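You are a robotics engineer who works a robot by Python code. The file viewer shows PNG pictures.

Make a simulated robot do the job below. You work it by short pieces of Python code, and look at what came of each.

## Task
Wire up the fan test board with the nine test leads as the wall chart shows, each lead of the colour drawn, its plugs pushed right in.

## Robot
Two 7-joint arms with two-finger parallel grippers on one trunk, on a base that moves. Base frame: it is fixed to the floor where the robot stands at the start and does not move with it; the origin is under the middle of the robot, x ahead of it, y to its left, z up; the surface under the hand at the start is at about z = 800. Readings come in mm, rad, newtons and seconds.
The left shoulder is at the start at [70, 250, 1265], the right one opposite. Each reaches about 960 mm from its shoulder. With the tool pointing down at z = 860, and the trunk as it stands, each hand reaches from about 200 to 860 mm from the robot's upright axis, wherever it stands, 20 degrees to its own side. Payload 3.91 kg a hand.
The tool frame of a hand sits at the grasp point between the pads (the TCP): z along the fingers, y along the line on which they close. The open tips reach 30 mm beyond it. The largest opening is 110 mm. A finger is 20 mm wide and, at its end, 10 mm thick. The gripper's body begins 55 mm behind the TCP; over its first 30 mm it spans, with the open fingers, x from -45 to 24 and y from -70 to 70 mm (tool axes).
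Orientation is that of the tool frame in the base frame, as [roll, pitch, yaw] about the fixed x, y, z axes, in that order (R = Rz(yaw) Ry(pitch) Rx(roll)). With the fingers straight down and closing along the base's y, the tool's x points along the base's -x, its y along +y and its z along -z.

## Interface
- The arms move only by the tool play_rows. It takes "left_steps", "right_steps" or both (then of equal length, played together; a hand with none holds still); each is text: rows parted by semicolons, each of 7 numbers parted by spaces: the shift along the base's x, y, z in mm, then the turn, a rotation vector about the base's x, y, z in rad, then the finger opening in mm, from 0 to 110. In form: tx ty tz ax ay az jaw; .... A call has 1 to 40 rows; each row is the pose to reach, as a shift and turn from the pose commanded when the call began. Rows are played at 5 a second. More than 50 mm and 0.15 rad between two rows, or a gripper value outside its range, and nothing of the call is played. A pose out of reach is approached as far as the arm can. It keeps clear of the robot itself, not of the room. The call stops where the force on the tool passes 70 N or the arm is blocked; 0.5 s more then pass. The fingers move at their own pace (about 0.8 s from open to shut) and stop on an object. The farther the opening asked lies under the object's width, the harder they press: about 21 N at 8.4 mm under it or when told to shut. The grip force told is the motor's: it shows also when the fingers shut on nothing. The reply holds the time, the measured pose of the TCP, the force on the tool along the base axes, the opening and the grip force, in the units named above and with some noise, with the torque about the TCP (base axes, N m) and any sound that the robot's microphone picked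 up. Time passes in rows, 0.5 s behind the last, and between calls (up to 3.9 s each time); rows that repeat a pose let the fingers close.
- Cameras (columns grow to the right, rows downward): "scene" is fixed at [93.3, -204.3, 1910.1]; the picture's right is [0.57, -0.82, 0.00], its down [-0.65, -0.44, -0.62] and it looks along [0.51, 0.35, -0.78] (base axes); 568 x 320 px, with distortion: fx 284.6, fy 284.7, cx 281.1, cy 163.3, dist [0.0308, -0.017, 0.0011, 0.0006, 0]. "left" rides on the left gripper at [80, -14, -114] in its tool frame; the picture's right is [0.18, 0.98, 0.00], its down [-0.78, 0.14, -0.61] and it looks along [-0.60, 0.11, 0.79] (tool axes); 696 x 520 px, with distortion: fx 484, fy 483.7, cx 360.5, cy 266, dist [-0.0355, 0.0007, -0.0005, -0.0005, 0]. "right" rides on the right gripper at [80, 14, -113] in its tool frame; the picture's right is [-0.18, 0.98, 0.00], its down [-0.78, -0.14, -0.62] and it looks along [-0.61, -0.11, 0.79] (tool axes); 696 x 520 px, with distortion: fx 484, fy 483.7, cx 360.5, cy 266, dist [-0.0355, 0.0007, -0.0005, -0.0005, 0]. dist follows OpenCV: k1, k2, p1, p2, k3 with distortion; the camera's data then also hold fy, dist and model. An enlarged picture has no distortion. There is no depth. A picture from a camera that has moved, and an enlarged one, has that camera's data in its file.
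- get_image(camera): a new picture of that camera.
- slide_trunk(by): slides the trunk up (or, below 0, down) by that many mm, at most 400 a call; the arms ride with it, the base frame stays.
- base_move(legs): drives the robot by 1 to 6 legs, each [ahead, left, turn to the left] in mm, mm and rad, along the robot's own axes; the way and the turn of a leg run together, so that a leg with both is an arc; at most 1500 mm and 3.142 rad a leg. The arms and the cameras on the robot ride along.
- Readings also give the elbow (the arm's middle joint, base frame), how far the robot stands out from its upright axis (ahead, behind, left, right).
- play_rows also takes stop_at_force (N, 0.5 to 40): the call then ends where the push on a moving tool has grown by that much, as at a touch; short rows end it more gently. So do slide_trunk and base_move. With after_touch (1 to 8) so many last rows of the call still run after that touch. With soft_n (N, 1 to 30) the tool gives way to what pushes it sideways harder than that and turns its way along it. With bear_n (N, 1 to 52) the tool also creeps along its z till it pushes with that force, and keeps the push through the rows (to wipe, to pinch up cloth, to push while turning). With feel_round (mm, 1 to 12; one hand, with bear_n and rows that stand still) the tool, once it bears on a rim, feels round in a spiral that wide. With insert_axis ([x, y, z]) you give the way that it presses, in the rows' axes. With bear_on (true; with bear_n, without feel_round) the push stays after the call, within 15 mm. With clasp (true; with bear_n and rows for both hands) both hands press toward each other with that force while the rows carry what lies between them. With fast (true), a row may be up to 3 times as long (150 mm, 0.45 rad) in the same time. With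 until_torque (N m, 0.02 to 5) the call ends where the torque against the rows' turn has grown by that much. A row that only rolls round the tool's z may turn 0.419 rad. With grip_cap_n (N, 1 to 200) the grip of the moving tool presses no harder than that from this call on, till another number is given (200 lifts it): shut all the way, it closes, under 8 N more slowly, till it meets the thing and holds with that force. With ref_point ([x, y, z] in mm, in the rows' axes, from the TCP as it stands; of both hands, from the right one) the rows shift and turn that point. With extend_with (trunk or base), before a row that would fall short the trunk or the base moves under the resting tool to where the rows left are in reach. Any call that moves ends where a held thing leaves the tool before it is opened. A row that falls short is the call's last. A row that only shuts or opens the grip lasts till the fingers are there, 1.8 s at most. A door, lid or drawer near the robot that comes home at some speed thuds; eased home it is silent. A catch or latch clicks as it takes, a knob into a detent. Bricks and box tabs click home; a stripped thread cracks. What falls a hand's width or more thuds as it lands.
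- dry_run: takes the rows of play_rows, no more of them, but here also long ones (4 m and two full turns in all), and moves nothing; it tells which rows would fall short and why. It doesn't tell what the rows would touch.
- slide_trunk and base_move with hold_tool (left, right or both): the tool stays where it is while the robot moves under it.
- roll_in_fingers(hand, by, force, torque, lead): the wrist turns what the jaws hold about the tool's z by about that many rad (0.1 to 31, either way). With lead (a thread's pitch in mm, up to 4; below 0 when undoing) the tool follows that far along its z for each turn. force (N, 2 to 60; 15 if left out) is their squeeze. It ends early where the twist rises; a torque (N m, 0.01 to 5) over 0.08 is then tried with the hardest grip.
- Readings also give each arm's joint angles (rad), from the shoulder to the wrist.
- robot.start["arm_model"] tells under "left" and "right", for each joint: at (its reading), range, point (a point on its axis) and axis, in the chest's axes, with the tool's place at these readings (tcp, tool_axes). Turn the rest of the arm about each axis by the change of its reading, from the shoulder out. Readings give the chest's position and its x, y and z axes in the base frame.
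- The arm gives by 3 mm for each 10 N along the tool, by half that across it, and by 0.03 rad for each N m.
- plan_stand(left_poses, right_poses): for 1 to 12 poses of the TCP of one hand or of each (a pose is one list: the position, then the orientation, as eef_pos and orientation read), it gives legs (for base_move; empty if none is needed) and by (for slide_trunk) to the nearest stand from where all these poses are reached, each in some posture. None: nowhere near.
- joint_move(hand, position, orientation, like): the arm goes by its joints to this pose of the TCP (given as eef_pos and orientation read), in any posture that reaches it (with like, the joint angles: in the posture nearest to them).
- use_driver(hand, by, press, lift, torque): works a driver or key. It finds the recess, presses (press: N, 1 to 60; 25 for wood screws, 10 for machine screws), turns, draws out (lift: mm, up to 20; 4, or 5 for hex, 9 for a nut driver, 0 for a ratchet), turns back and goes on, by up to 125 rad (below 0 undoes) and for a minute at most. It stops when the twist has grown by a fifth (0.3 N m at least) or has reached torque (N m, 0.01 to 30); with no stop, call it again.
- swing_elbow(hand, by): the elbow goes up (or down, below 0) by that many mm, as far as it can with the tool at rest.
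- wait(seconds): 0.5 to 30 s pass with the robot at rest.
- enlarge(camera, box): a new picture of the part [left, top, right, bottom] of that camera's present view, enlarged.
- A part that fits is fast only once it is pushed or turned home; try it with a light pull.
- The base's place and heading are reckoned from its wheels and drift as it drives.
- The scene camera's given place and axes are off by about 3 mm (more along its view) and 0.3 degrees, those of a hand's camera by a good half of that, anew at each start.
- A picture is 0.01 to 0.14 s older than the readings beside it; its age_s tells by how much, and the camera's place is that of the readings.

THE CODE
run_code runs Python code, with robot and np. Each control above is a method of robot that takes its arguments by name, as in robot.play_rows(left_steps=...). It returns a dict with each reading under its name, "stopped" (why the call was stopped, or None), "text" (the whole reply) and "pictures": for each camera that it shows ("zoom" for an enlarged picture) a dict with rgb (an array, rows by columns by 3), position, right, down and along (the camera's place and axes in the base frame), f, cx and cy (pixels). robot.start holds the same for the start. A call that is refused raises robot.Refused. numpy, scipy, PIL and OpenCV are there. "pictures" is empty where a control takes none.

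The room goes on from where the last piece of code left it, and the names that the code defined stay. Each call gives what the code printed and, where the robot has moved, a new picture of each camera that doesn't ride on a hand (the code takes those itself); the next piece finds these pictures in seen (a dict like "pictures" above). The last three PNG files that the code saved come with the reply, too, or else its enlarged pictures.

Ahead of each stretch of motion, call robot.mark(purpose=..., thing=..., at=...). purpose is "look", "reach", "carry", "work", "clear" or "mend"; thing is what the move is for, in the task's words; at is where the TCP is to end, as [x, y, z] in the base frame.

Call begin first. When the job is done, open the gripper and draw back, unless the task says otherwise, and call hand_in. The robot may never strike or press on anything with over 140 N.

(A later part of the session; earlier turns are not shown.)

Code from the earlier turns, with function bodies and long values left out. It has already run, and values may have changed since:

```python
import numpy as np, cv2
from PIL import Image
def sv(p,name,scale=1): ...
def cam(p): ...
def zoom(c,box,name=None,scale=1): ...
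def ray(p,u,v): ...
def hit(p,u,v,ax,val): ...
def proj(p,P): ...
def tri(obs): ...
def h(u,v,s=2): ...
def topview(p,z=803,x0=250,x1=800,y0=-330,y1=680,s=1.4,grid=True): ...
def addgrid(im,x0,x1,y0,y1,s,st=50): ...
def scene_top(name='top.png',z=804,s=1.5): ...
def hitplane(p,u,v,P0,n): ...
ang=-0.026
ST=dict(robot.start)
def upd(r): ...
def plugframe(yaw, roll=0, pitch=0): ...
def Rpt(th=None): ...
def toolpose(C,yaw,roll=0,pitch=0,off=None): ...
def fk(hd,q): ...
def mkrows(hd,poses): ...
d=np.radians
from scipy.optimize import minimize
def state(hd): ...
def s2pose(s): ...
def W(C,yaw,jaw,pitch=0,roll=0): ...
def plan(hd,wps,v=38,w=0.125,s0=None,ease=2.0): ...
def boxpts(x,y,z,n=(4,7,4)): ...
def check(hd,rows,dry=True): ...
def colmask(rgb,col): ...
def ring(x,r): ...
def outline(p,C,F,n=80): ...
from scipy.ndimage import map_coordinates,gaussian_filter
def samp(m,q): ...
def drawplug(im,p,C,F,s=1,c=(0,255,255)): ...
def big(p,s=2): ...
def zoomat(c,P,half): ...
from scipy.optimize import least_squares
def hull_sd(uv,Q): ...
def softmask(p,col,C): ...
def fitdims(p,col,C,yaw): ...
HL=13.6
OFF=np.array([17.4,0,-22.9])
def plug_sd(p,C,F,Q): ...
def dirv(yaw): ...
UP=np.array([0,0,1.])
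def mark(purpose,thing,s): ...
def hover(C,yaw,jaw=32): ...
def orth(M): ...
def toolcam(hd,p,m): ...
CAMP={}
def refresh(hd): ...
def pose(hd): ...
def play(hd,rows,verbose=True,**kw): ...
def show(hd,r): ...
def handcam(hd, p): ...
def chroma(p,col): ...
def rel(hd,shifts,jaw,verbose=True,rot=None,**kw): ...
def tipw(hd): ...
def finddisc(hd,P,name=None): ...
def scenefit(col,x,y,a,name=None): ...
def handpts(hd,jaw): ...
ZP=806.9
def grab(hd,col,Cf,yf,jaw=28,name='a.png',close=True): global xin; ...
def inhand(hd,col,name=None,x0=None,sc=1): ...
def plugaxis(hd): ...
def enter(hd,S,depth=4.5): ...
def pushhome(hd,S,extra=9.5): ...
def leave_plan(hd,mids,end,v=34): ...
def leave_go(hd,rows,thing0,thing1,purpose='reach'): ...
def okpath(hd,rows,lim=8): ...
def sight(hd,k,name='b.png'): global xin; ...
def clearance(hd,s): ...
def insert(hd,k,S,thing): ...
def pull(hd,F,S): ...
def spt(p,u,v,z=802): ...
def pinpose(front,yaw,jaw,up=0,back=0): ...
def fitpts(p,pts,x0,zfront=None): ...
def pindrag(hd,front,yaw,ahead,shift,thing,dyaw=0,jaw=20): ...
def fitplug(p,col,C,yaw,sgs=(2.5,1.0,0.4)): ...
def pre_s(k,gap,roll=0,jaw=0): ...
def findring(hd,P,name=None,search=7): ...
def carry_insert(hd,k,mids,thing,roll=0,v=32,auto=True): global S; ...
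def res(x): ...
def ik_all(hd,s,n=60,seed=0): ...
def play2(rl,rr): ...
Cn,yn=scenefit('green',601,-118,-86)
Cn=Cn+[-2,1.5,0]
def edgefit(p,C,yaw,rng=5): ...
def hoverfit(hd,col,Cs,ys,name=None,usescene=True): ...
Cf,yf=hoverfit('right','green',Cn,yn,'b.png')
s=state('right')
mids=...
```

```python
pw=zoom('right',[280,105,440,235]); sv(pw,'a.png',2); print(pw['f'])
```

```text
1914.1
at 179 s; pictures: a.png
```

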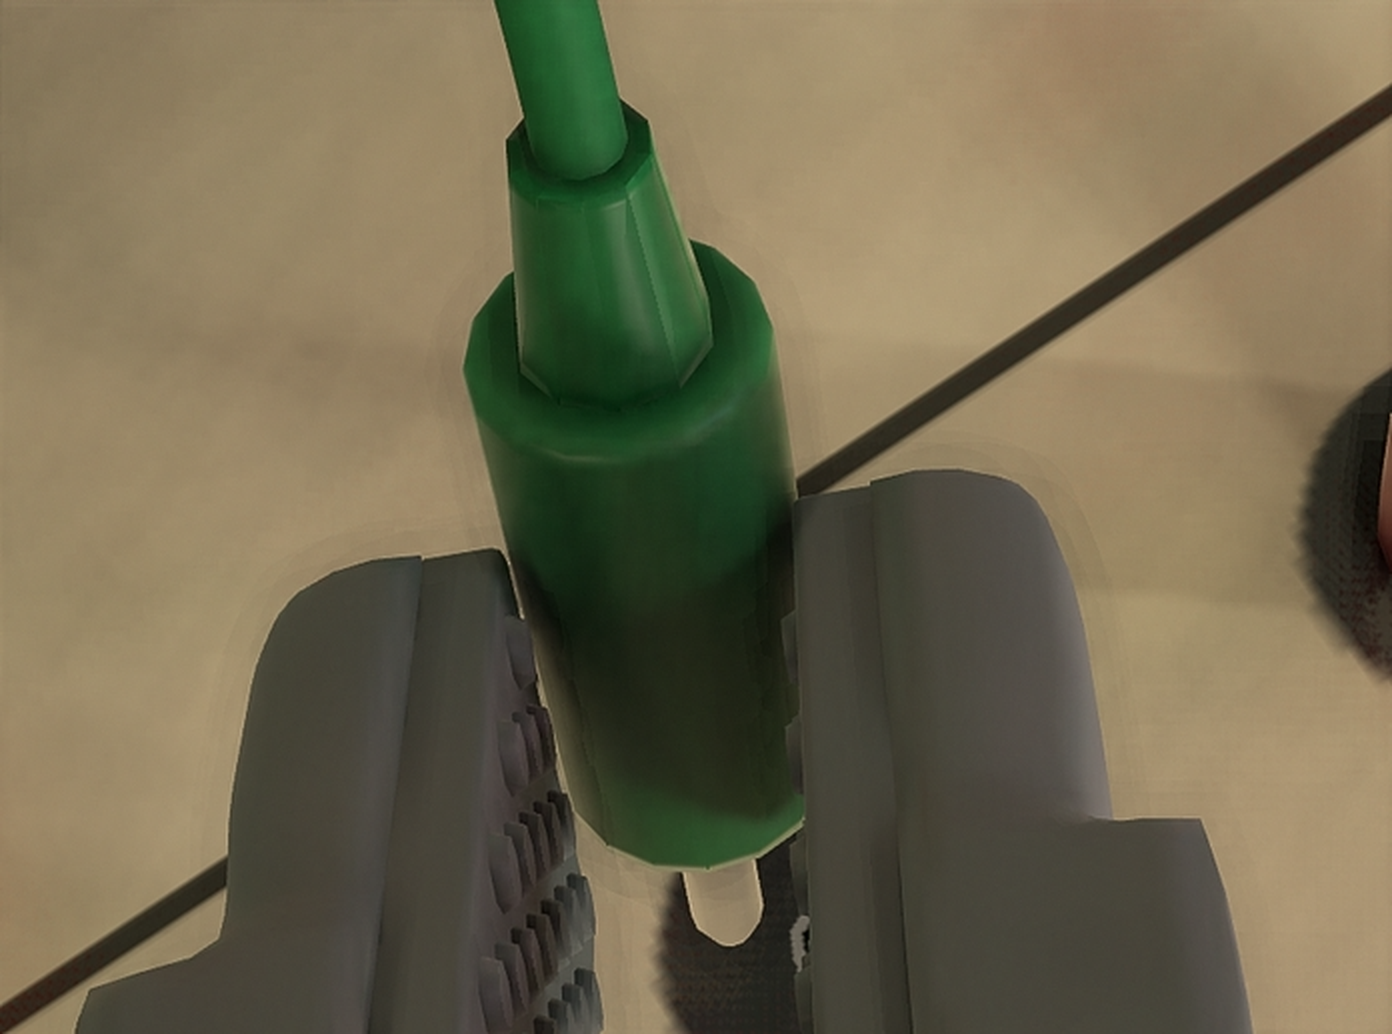

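```python
q=handcam('right',pw)
edge_body=[(467,365),(474,322),(511,273),(700,241),(738,265),(760,292),(774,330),(785,420),(794,480),(490,480),(505,545),(545,700),(576,808),(608,845),(658,864),(708,868),(760,852),(800,825)]
edge_pin=[(684,875),(690,910),(706,935),(732,946),(755,930),(763,905),(758,865)]
edge_sr=[(507,142),(511,200),(515,265),(650,122),(622,100),(665,170),(688,232)]
def res(x):
    F=plugframe(d(x[3]),0,d(x[4])); pj=lambda X:proj(q,F.apply(X)+x[:3]); H_=lambda L:np.array([h(*u) for u in L])
    sph=np.concatenate([ring(HL+11.25+1.75*np.sin(t),1.75*np.cos(t)) for t in np.linspace(0,1.5,6)])
    return np.r_[hull_sd(pj(np.r_[ring(-HL,5.92),ring(HL,5.92)]),H_(edge_body)),0.5*hull_sd(pj(np.r_[ring(HL,1.75),sph]),H_(edge_pin)),0.7*hull_sd(pj(np.r_[ring(-HL,3.85),ring(-HL-10.6,2.6)]),H_(edge_sr)),x[1]*3]
r=least_squares(res,[-3,0,-2,0,-20],loss='soft_l1'); xin=r.x; print(xin,np.abs(r.fun).mean())
F=plugframe(d(xin[3]),0,d(xin[4])); print('tip',xin[:3]+F.apply([HL+13,0,0]))
fc=Rpt().apply(np.array([[10,0,30],[-10,0,30],[10,0,10],[-10,0,10.]]))-OFF; print('finger corners in plug axes',F.inv().apply(fc-xin[:3]))
im=big(pw,2); drawplug(im,q,xin[:3],F,2); Image.fromarray(im).save('a.png')
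```

```text
[ -0.7    0.18  -3.96  -3.18 -21.15] 0.6621906685706739
tip [24.07 -1.2   5.64]
finger corners in plug axes [[ -2.89  -0.32  -0.41]
 [ 15.38   0.46   7.68]
 [-10.95  -1.11  17.87]
 [  7.32  -0.32  25.96]]
at 179 s; pictures: a.png
```

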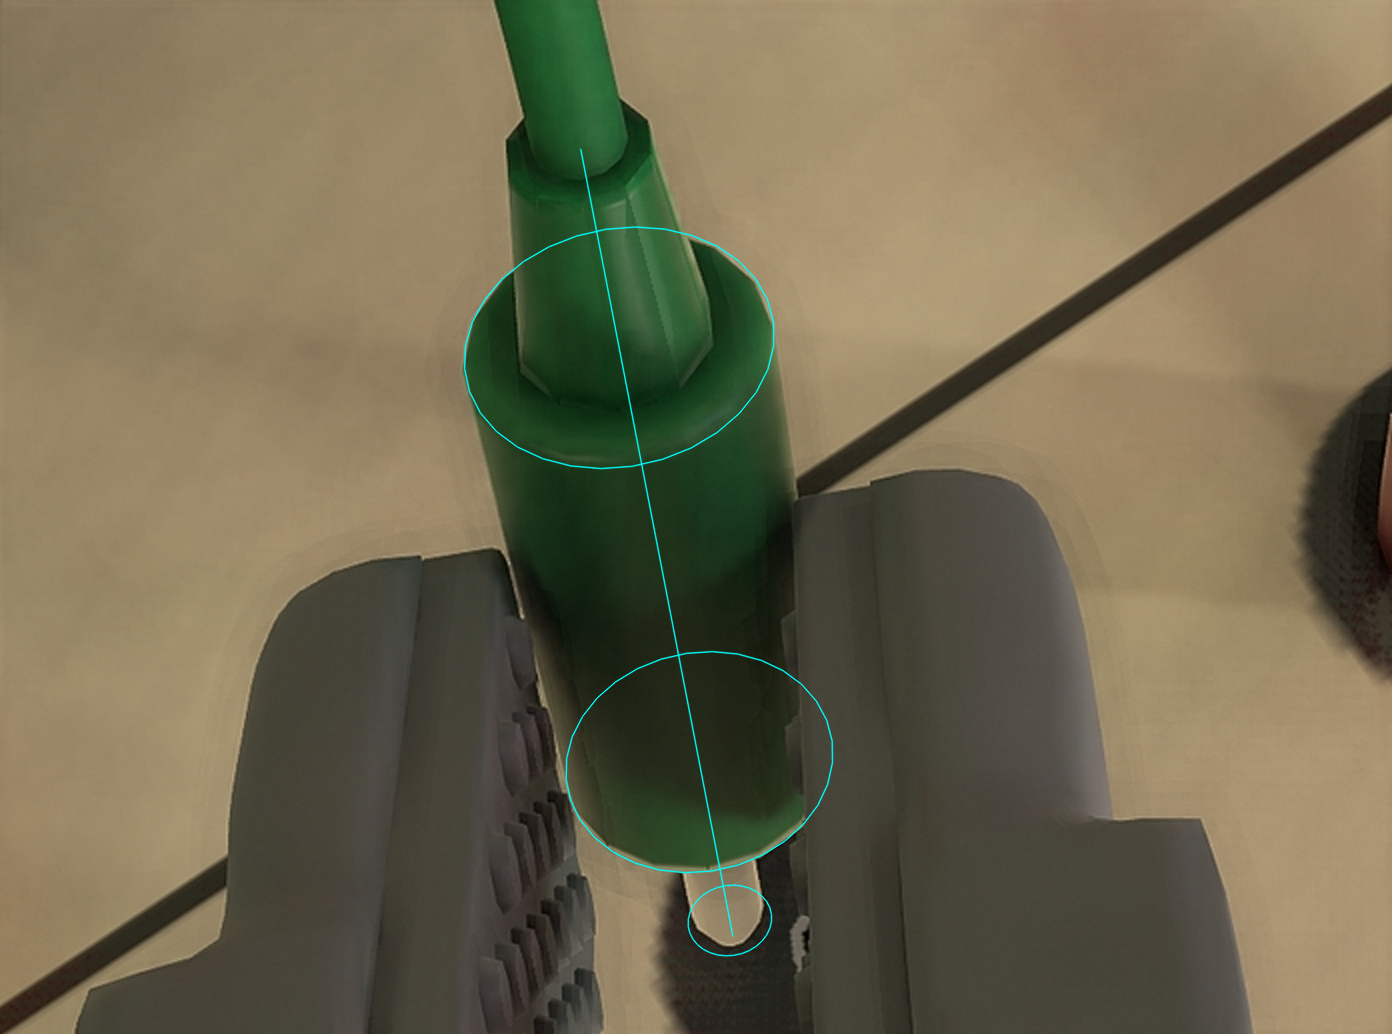

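```python
s=state('right'); Cg=np.array([668,243,806.9])
rows=plan('right',[W([688,241,850],ang,0,0,d(10)),W(Cg+12*UP,ang,0)],v=14)
if okpath('right',np.array(list(rows)+[W(Cg-2*UP,ang,28)])):
    mark('mend','green lead plug',W(Cg,ang,0)); r=play('right',rows)
    sv(CAMP['right'][2],'b.png',1)
    r=rel('right',[-UP*1.3*i for i in range(1,11)],0,stop_at_force=2.5)
    sv(zoom('right',[280,105,440,235]),'a.png',1)
```

```text
rows 8 min clearance 26 table at row 7 right hand would fall short: row 6, 7, 8 (row 6: the arm would meet the robot's body; short by 10.0 mm and 0.035 rad; the last pose is in reach with the trunk moved by -50.0 mm; with extend_with the robot looks for a place from which the rows are in reach)
at 179 s; pictures: scene
```

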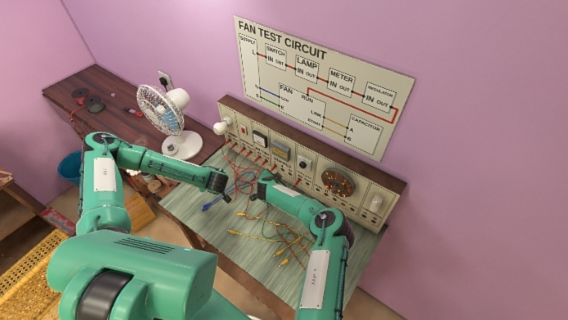

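```python
Cg=np.array([668,243,806.9]); yg=d(20)
rows=plan('right',[W([688,241,850],d(10),0,0,d(10)),W(Cg+12*UP,yg,0)],v=14)
if okpath('right',np.array(list(rows)+[W(Cg-2*UP,yg,28)])):
    mark('mend','green lead plug',W(Cg,yg,0)); r=play('right',rows)
    sv(CAMP['right'][2],'b.png',1)
    r=rel('right',[-UP*1.3*i for i in range(1,11)],0,stop_at_force=2.5)
    sv(zoom('right',[280,105,440,235]),'a.png',1)
```

```text
rows 9 min clearance 26 table at row 8 every row is in reach
right t 181.5 C [669.63 243.92 818.62] ypr [20.02 -0.17  0.04] w 10.5 grip 20.8 F [0.2, 0.8, 0.5] cam-read [ 0.32 -1.57  1.97] stop None q [ 1.32 -0.29 -2.11  1.   -2.5   0.81 -1.53] elb [ 434. -120. 1161.]
right t 183.0 C [669.27 243.85 816.91] ypr [20.03 -0.35 -0.01] w 10.4 grip 21.6 F [1.0, 0.1, 1.2] cam-read [-1.41 -1.36  3.11] stop stopped in row 4 (right hand): the force on the tool changed by as much as was asked; the commanded pose now lies on the row's line, as far along as the tool got q [ 1.31 -0.29 -2.12  1.   -2.5   0.81 -1.52] elb [ 434. -118. 1156.]
  > stopped in row 4 (right hand): the force on the tool changed by as much as was asked; the commanded pose now lies on the row's line, as far along as the tool got
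at 183 s; pictures: scene, b.png, a.png
```

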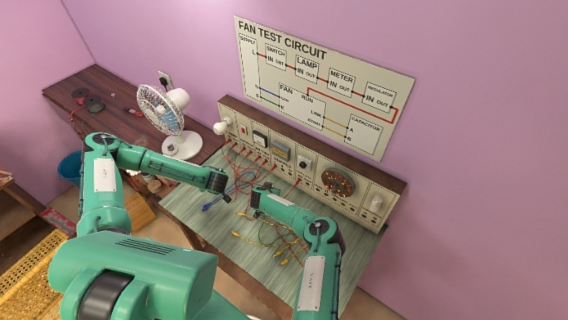

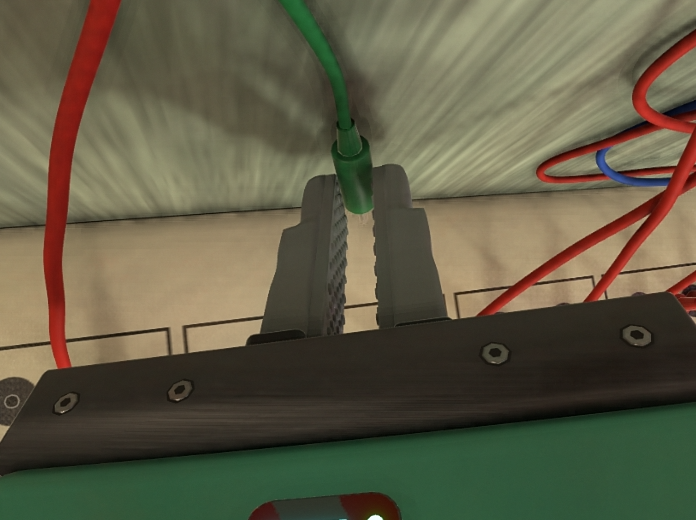

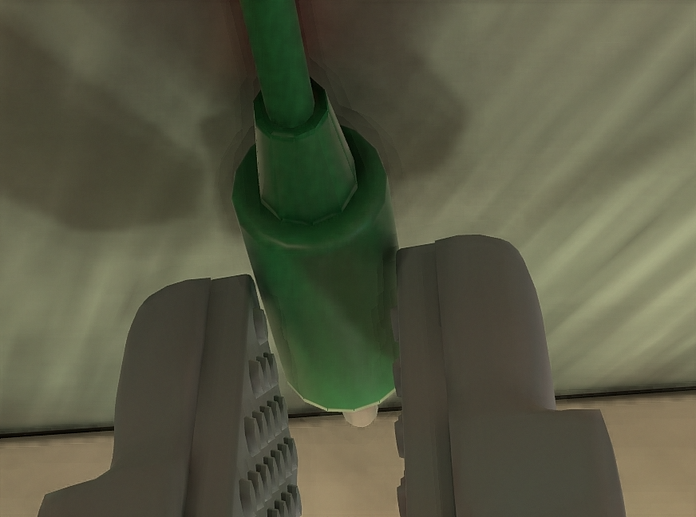

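```python
r=rel('right',[np.zeros(3)],28,verbose=False)
s=state('right'); Cg=np.r_[s[:2]-1.5*dirv(s[3])[:2],ZP]
Cf,yf=hoverfit('right','green',Cg,s[3],'b.png',usescene=False)
```

```text
hover fit [663.49 244.92 808.26] 19.5 -31.0 scene along diff 2.7 lateral -3.3
at 184 s; pictures: scene, b.png
```

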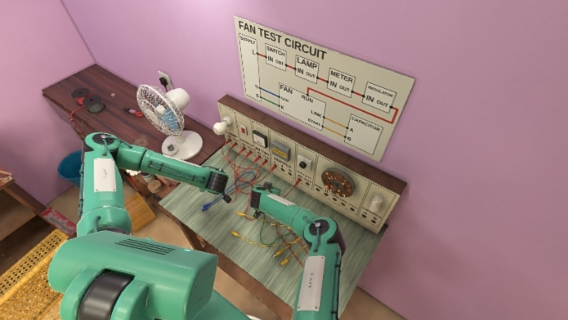

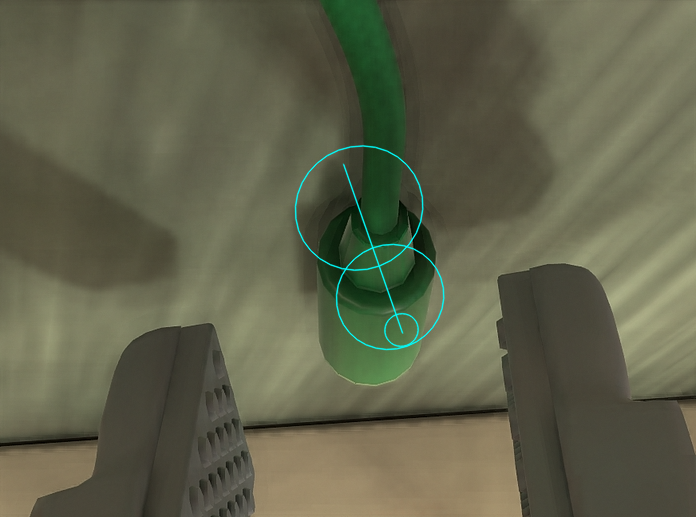

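```python
def edgefit2(p,C,yaw):
    best=None
    for dy in(-12,-6,0,6,12):
        o=edgefit(p,C,yaw+d(dy),rng=4)
        if best is None or o[2]<best[2]: best=o
    return best
p=zoomat('right',Cg,110); zc=ZP+0.5*(pose('right')[0][2]-ST['right_eef_pos'][2]-0.5)
A_=hit(p,378,253,2,zc);B_=hit(p,371,335,2,zc); print(A_,B_,np.linalg.norm(A_-B_),state('right'))
Cf,yf,sc=edgefit(p,(A_+B_)/2,np.arctan2(*(B_-A_)[[1,0]]),rng=2); print(Cf,np.degrees(yf),sc)
for z_ in(805,806,807,808,809):
    A_=hit(p,378,253,2,z_);B_=hit(p,371,335,2,z_); print(z_,edgefit(p,(A_+B_)/2,np.arctan2(*(B_-A_)[[1,0]]),rng=1))
im=big(p,1); drawplug(im,p,Cf,plugframe(yf),1); Image.fromarray(im).save('b.png')
```

```text
[662.74 245.03 808.26] [689.99 250.4  808.26] 27.777787563136318 [669.32 243.8  816.89   0.35  -0.    -0.    28.6 ]
[676.88 247.62 808.26] 10.845324929912588 -56.9
805 (array([686.01, 250.  , 805.  ]), np.float64(0.15161666187587028), np.float64(-40.9))
806 (array([683.2 , 249.24, 806.  ]), np.float64(0.16114546267002633), np.float64(-43.0))
807 (array([680.38, 248.44, 807.  ]), np.float64(0.1771537859151527), np.float64(-48.4))
808 (array([677.6 , 247.79, 808.  ]), np.float64(0.186997306767488), np.float64(-55.9))
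809 (array([674.71, 247.07, 809.  ]), np.float64(0.19270097455975999), np.float64(-56.0))
at 184 s; pictures: b.png
```

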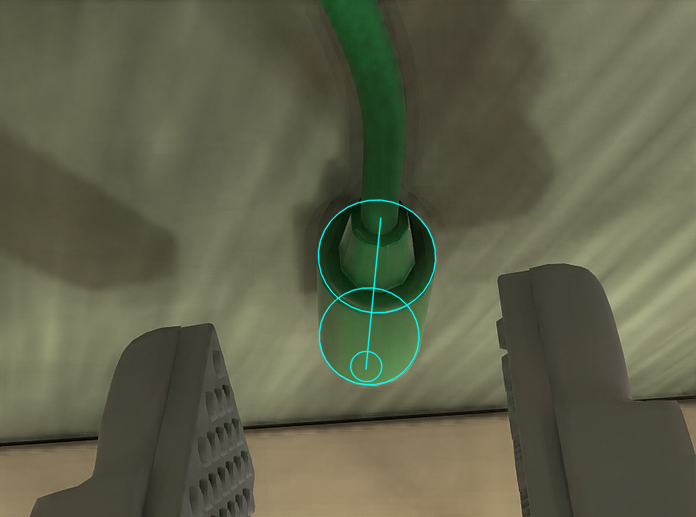

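```python
Cf=np.array([675.5,247.3,808.4]); yf=d(15)
if okpath('right',np.array([W(Cf-5*UP,yf,28)])):
    r=grab('right','green',Cf,yf)
    s=state('right')
    if abs(xin[0])<4.5 and 10<ST['right_width']<12:
        ok=carry_insert('right','SE',[W(s[:3]+[1,-1,24],d(13),0,0,d(3)),W([688,241,864],d(3),0,0,d(18))],'green lead plug into SUPPLY E',roll=22,v=20)
        scene_top()
```

```text
rows 1 min clearance 25 table at row 0 every row is in reach
touch: C [674.27 248.09 807.06] read z 805.0 F [-0.5, -0.6, 1.1] stopped in row 14 (r
grip 10.8 21.0 [0.3, -1.4, 2.4]
in hand: centre [1.72 0.12 1.46] yaw,pitch [-0.04 -3.26] tip [28.28  0.1   2.98] score -55.9
rows 7 min clearance 33 table at row 0 every row is in reach
right t 190.2 C [703.24 241.9  870.88] ypr [-1.35  0.24 22.07] w 11.1 grip 21.2 F [0.6, 0.3, -1.4] cam-read [-1.07 -0.49  1.18] stop None q [ 1.31 -0.23 -1.94  1.02 -2.59  0.87 -1.11] elb [ 441. -139. 1161.]
in hand: centre [-0.33  0.33  1.32] yaw,pitch [-0.21  1.12] tip [26.27  0.23  0.8 ] score -58.8
SE [751.23 239.62 875.06] score [16.4 25.5] gap 21.8 lat [-0.03 -1.    3.46]
gap 21.8 lat [-0.03 -1.    3.46] turn [-0.04 -1.35 -0.36]
entered: F [-2.7  0.2  3.2] tip depth 4.3 None []
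pushed: F [-25.9  -8.1   2.5] tip depth 12.3 None ['heard: snap']
pull: F [1.6, 3.4, 1.4] tip depth 11.3 []
at 197 s; pictures: scene, ab.png, c.png, top.png
```

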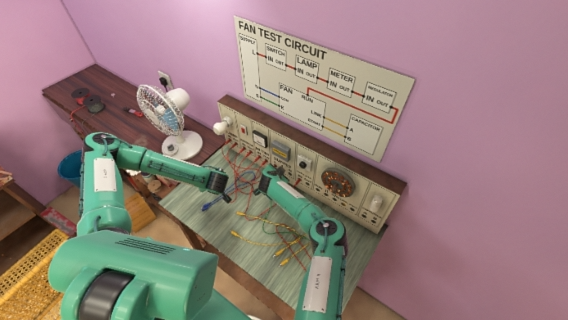

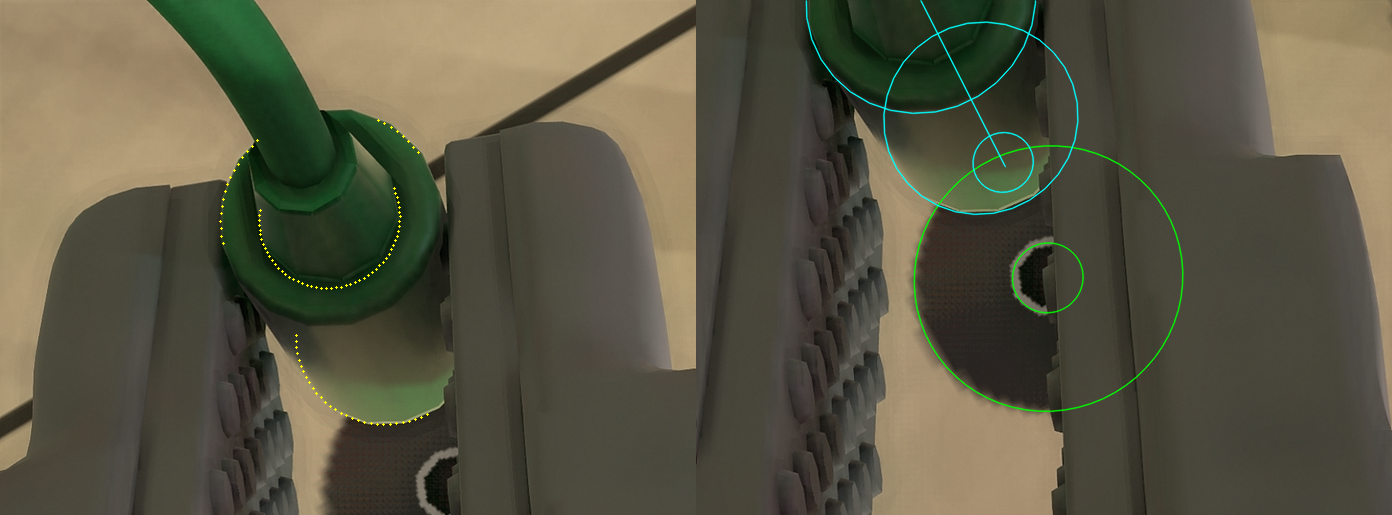

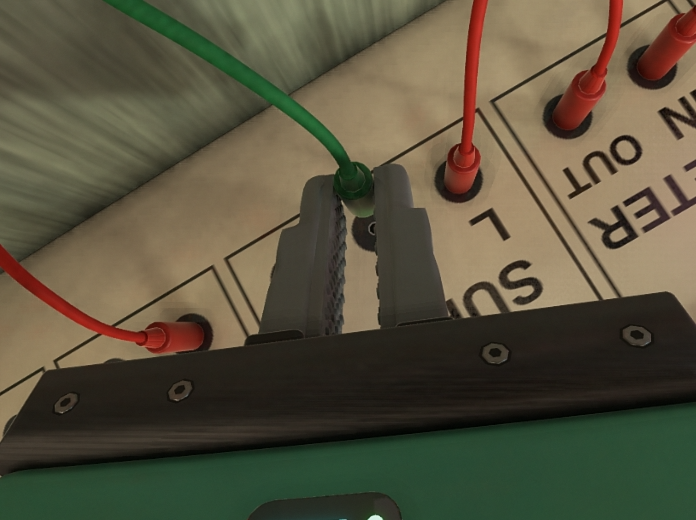

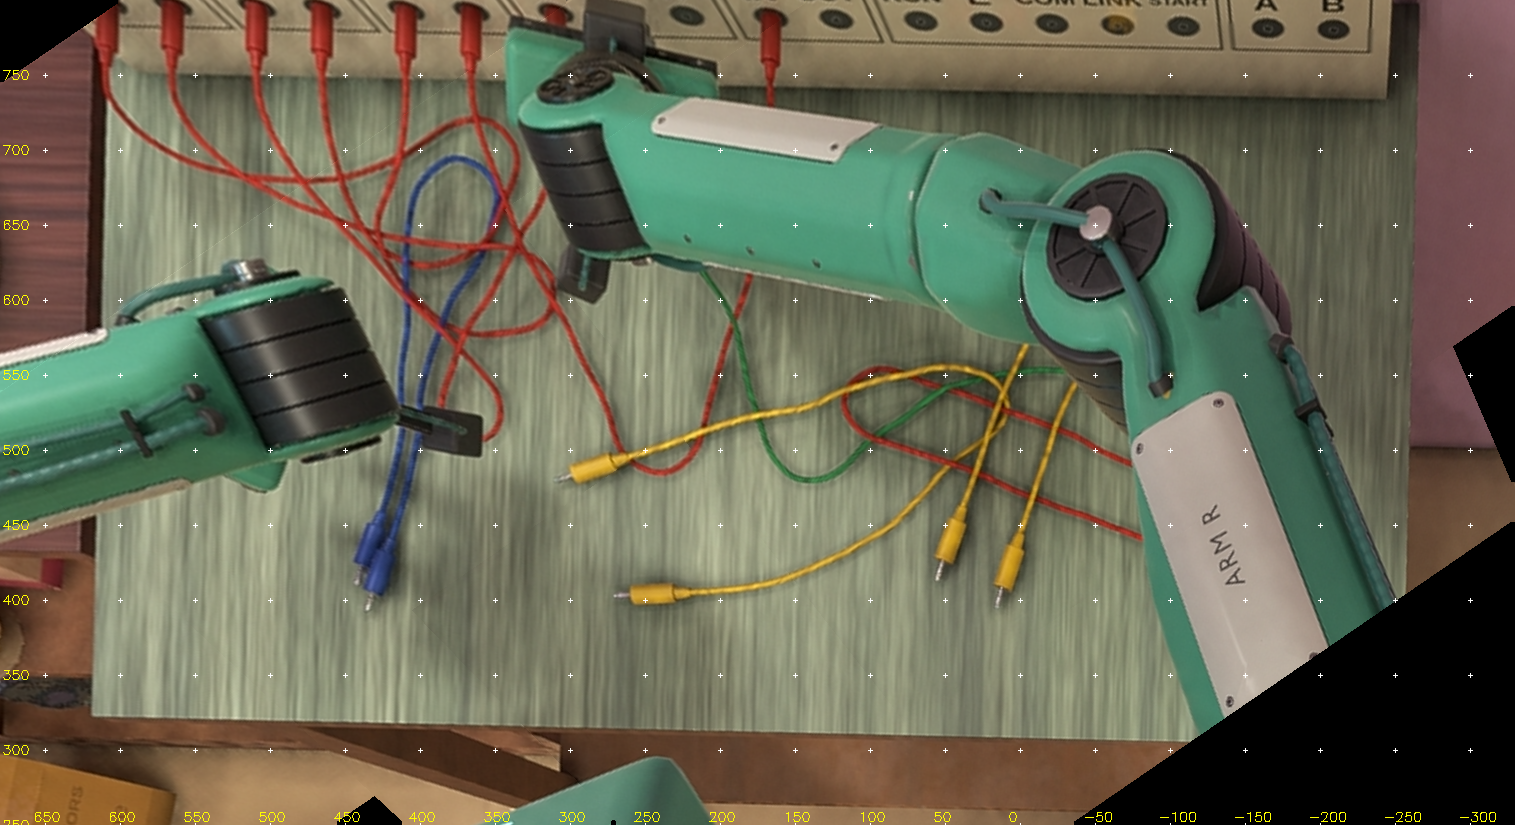

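```python
Cn=np.array([558.7,-111.5,806.8]); yn=d(-89)
rows=leave_plan('right',[W([650,170,915],d(-10),30,0,d(12)),W([580,-40,890],d(-62),32)],hover(Cn,yn))
if okpath('right',rows):
    leave_go('right',rows,'green lead plug in SUPPLY E','green lead, free plug')
    Cf,yf=hoverfit('right','green',Cn,yn,'b.png'); sv(CAMP['right'][2],'c.png',1)
```

```text
rows 17 min clearance 26 row at row 0 every row is in reach
right t 201.8 C [556.54 -98.13 838.44] ypr [-89.23  -0.55  -0.26] w 31.3 grip 0.0 F [-0.5, 0.3, 0.0] cam-read [-0.69  0.59  2.97] stop None q [ 1.38  0.06 -2.05  1.33 -1.84  1.83 -0.21] elb [ 460. -259. 1176.]
hover fit [ 558.58 -109.1   808.13] -88.6 -52.6 scene along diff 2.1 lateral -0.3
at 202 s; pictures: scene, b.png, c.png
```

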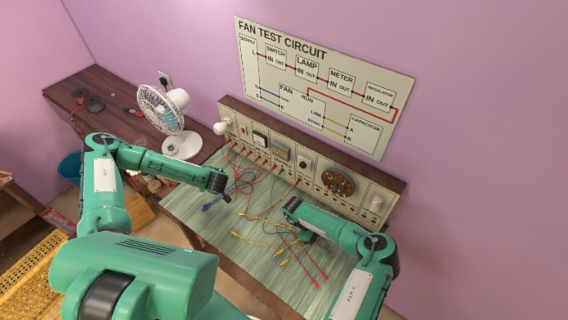

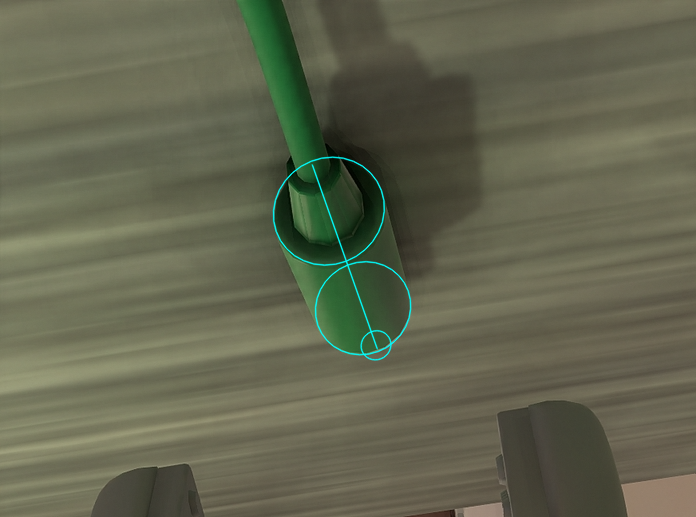

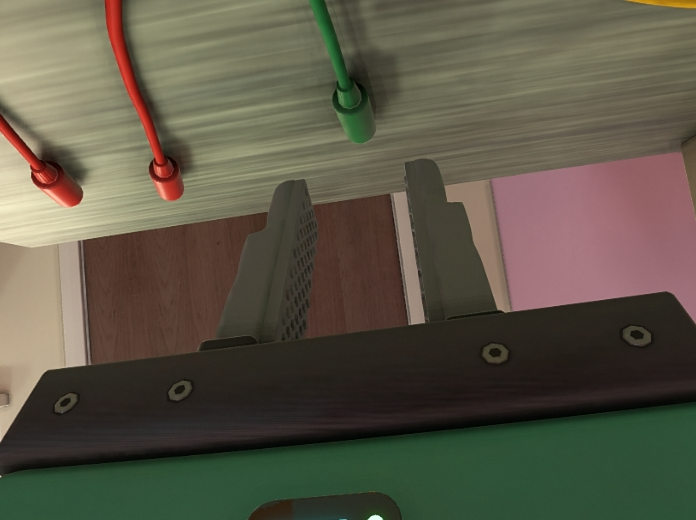

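```python
mark('reach','green lead, free plug',W(Cf,yf,0)); r=grab('right','green',Cf-2*dirv(yf),yf)
s=state('right')
if abs(xin[0])<4.5 and 10<ST['right_width']<12:
    ok=carry_insert('right','FE',[W(s[:3]+[4,1,24],d(-85),0),W([625,-55,862],d(-45),0),W([672,3,871],d(-8),0)],'green lead plug into FAN E',v=26)
    scene_top()
```

```text
touch: C [ 559.13 -108.27  807.8 ] read z 805.0 F [0.5, 0.0, 0.1] stopped in row 13 (r
grip 11.2 20.8 [-0.1, 0.1, 0.0]
in hand: centre [-0.81  0.31  0.99] yaw,pitch [0.76 1.3 ] tip [25.78  0.66  0.38] score -50.3
rows 15 min clearance 35 table at row 0 every row is in reach
right t 209.2 C [702.7   12.64 872.47] ypr [-1.61  0.15 -0.31] w 11.2 grip 20.9 F [0.9, -0.8, 1.0] cam-read [-0.03 -0.05  1.11] stop None q [ 1.61  0.06 -2.28  1.48 -2.44  0.99 -1.13] elb [ 469. -260. 1262.]
in hand: centre [-1.05  0.39  1.1 ] yaw,pitch [0.74 1.06] tip [25.54  0.74  0.61] score -56.3
FE [745.31  12.   877.14] score [20.4 22.1] gap 17.1 lat [-0.01 -0.22  4.13]
gap 17.1 lat [-0.01 -0.22  4.13] turn [-0.03 -1.21 -0.62]
entered: F [-3.2 -0.1  2.9] tip depth 2.1 None []
pushed: F [-20.1  -1.5   4.6] tip depth 11.4 None ['heard: snap']
pull: F [-0.3, -0.1, 3.2] tip depth 11.7 []
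at 214 s; pictures: scene, ab.png, c.png, top.png
```

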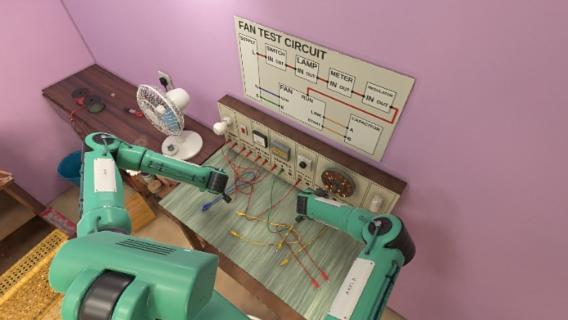

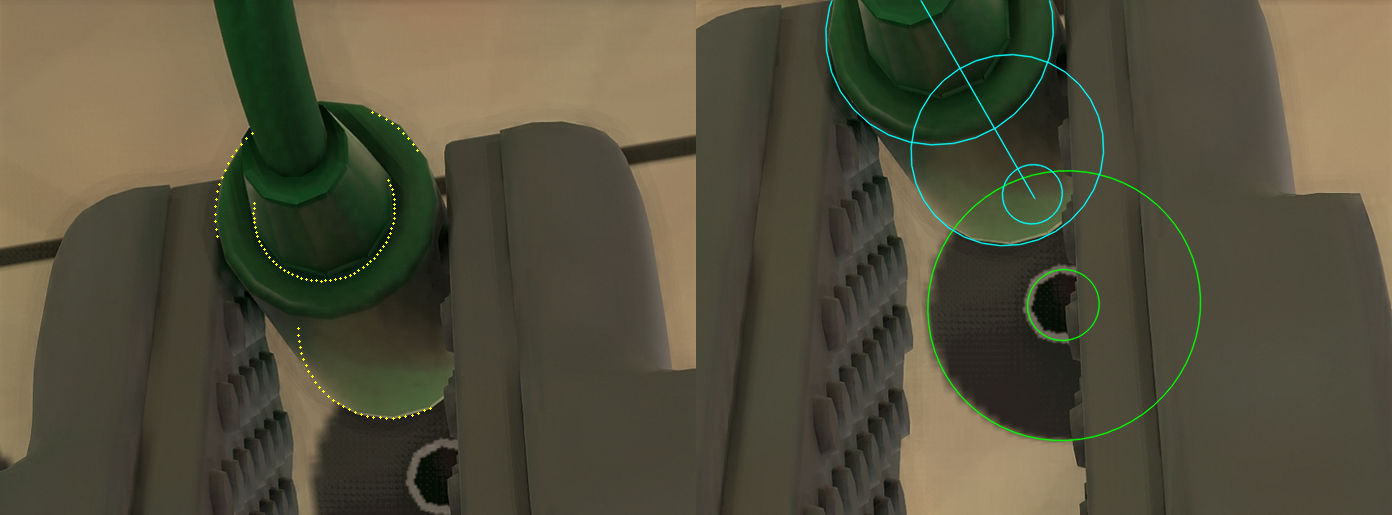

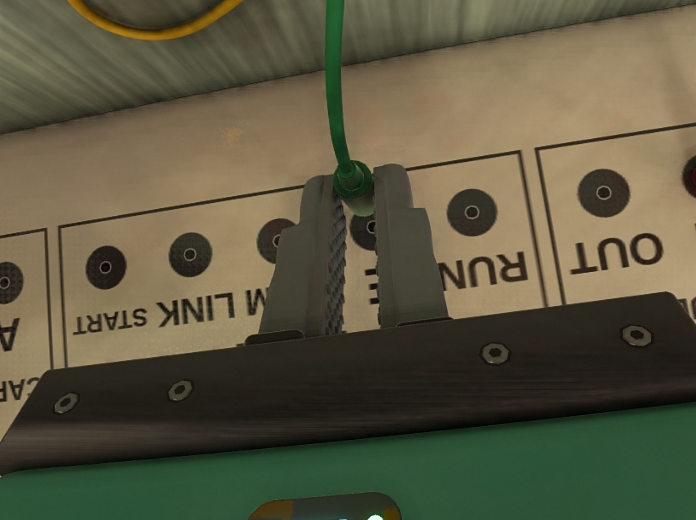

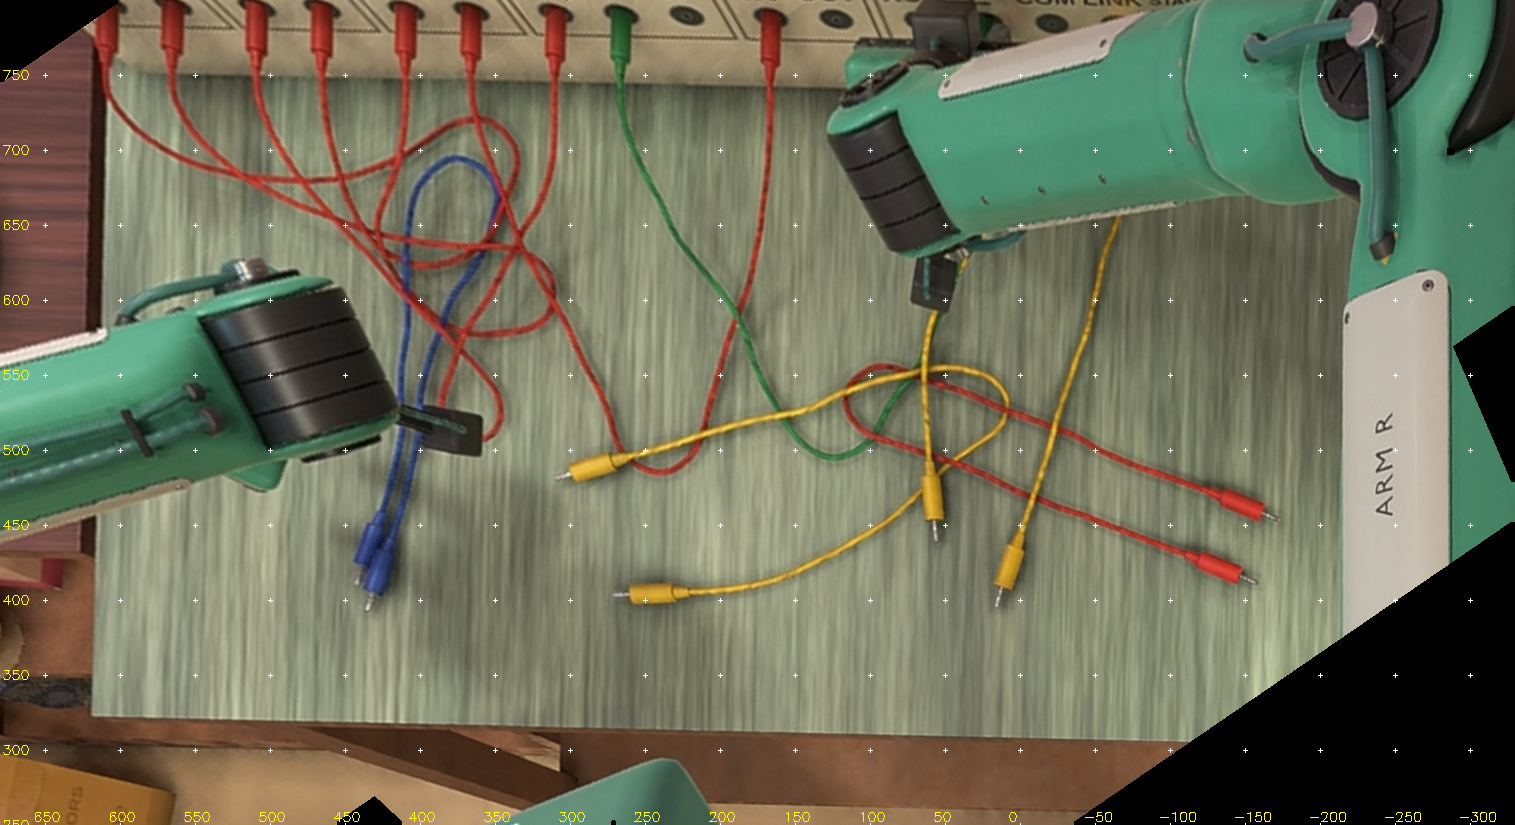

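```python
Cn,yn=scenefit('yellow',423,7,163); Cn=Cn+[-2,1.5,0]; yn-=2*np.pi
rows=leave_plan('right',[W([630,-5,915],d(-40),30,d(10)),W([500,-15,895],d(-130),32,d(12))],hover(Cn,yn))
if okpath('right',np.array(list(rows)+[W(Cn-3*UP,yn,28)])):
    leave_go('right',rows,'green lead plug in FAN E','first yellow lead plug')
    Cf,yf=hoverfit('right','yellow',Cn,yn,'b.png'); sv(CAMP['right'][2],'c.png',1)
```

```text
plug [428.15   8.99 806.8 ] 161.8 (0.14, 0.01)
rows 32 min clearance 16 shaft at row 0 right hand would fall short: row 28, 29, 30, 31, 32 (row 28: joint 3, 5 at its end (1 is at the shoulder); short by 5.0 mm and 2.705 rad; another posture of the arm reaches the last pose; with extend_with the robot looks for a place from which the rows are in reach)
at 214 s; pictures: scene, 680_zoom.png
```

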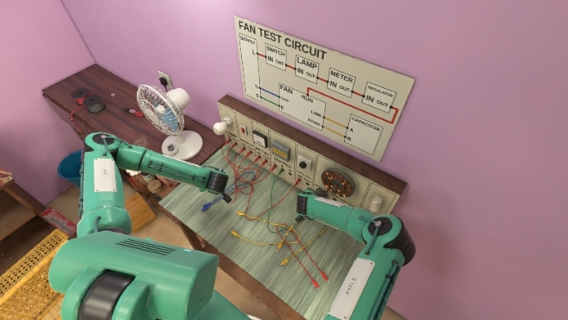

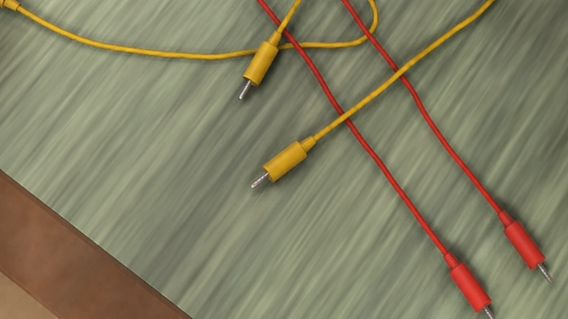

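```python
def mkrows(hd,poses):
    p0,R0=pose(hd); prev=np.zeros(3); out=[]
    for p,R,j in poses:
        a=(R*R0.inv()).as_rotvec(); n=np.linalg.norm(a)
        if n>1e-6:
            b=a*(1-2*np.pi/n)
            if np.linalg.norm(b-prev)<np.linalg.norm(a-prev): a=b
        prev=a; out.append(' '.join('%.2f'%x for x in (p-p0))+' '+' '.join('%.4f'%x for x in a)+' %.1f'%j)
    return '; '.join(out)
if okpath('right',np.array(list(rows)+[W(Cn-3*UP,yn,28)])):
    leave_go('right',rows,'green lead plug in FAN E','first yellow lead plug')
    Cf,yf=hoverfit('right','yellow',Cn,yn,'b.png'); sv(CAMP['right'][2],'c.png',1)
```

```text
rows 32 min clearance 16 shaft at row 0 every row is in reach
right t 221.6 C [437.47   9.73 839.12] ypr [161.63   0.32   0.02] w 31.4 grip 0.0 F [-0.5, -0.2, 0.6] cam-read [0.37 0.7  1.42] stop None q [ 1.2   0.32 -1.75  1.42 -1.09  1.38  1.29] elb [ 428. -354. 1122.]
hover fit [425.71  13.62 807.36] -198.0 -60.3 scene along diff -1.4 lateral 2.5
at 222 s; pictures: scene, b.png, c.png
```

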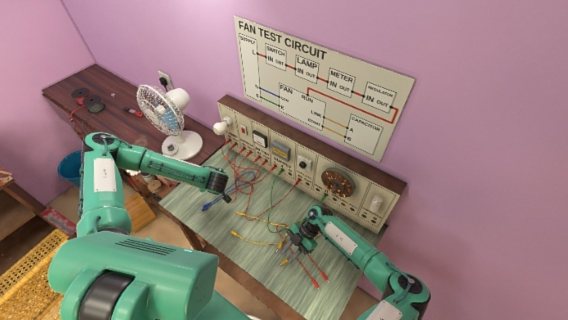

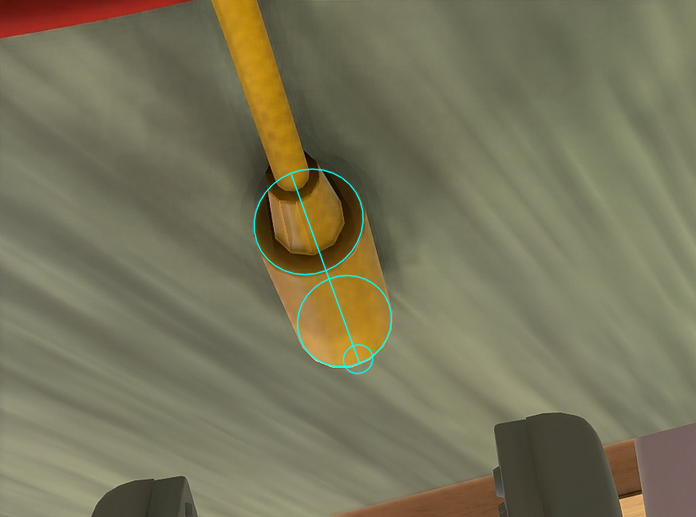

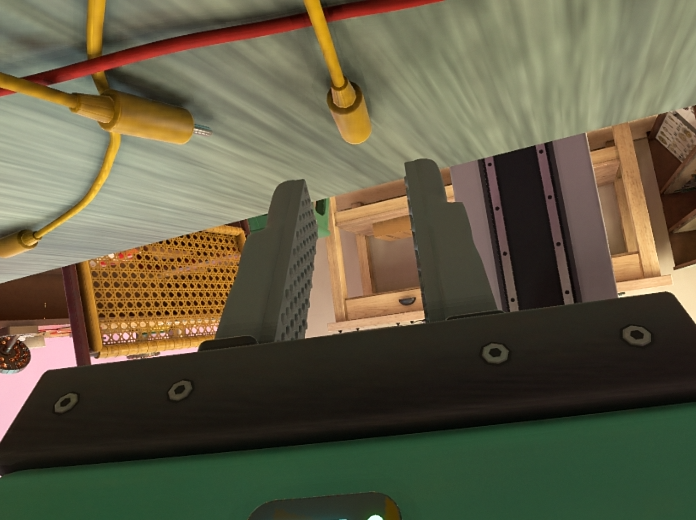

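```python
mark('reach','first yellow lead plug',W(Cf,yf,0)); r=grab('right','yellow',Cf-1.5*dirv(yf),yf)
s=state('right')
if abs(xin[0])<4.5 and 10<ST['right_width']<12:
    ok=carry_insert('right','B',[W(s[:3]+[2,-5,24],d(-192),0),W([470,-85,862],d(-135),0),W([570,-175,870],d(-62),0),W([665,-205,872],d(-10),0)],'first yellow lead plug into CAPACITOR B',v=28)
    scene_top()
```

```text
touch: C [428.98  13.02 807.79] read z 806.9 F [-0.8, 0.0, 0.1] stopped in row 11 (r
grip 10.7 21.7 [0.5, 0.4, 0.2]
in hand: centre [-2.45  0.13  1.24] yaw,pitch [ 0.84 -1.17] tip [24.14  0.52  1.78] score -53.5
rows 30 min clearance 36 row at row 29 every row is in reach
right t 231.4 C [ 696.45 -206.22  872.52] ypr [-1.23 -0.26 -0.13] w 10.6 grip 21.3 F [-0.2, -0.1, -1.1] cam-read [-1.25 -0.39  2.84] stop None q [ 1.54  0.62 -2.2   1.73 -2.73  0.89 -1.3 ] elb [ 405. -472. 1248.]
in hand: centre [-2.76  0.25  1.07] yaw,pitch [-1.9  -1.34] tip [23.82 -0.63  1.69] score -56.3
B [ 739.69 -204.28  877.22] score [ 0.  19.6] gap 19.4 lat [0.09 3.58 2.91]
NOT INSERTED
at 231 s; pictures: scene, ab.png, c.png, top.png
```

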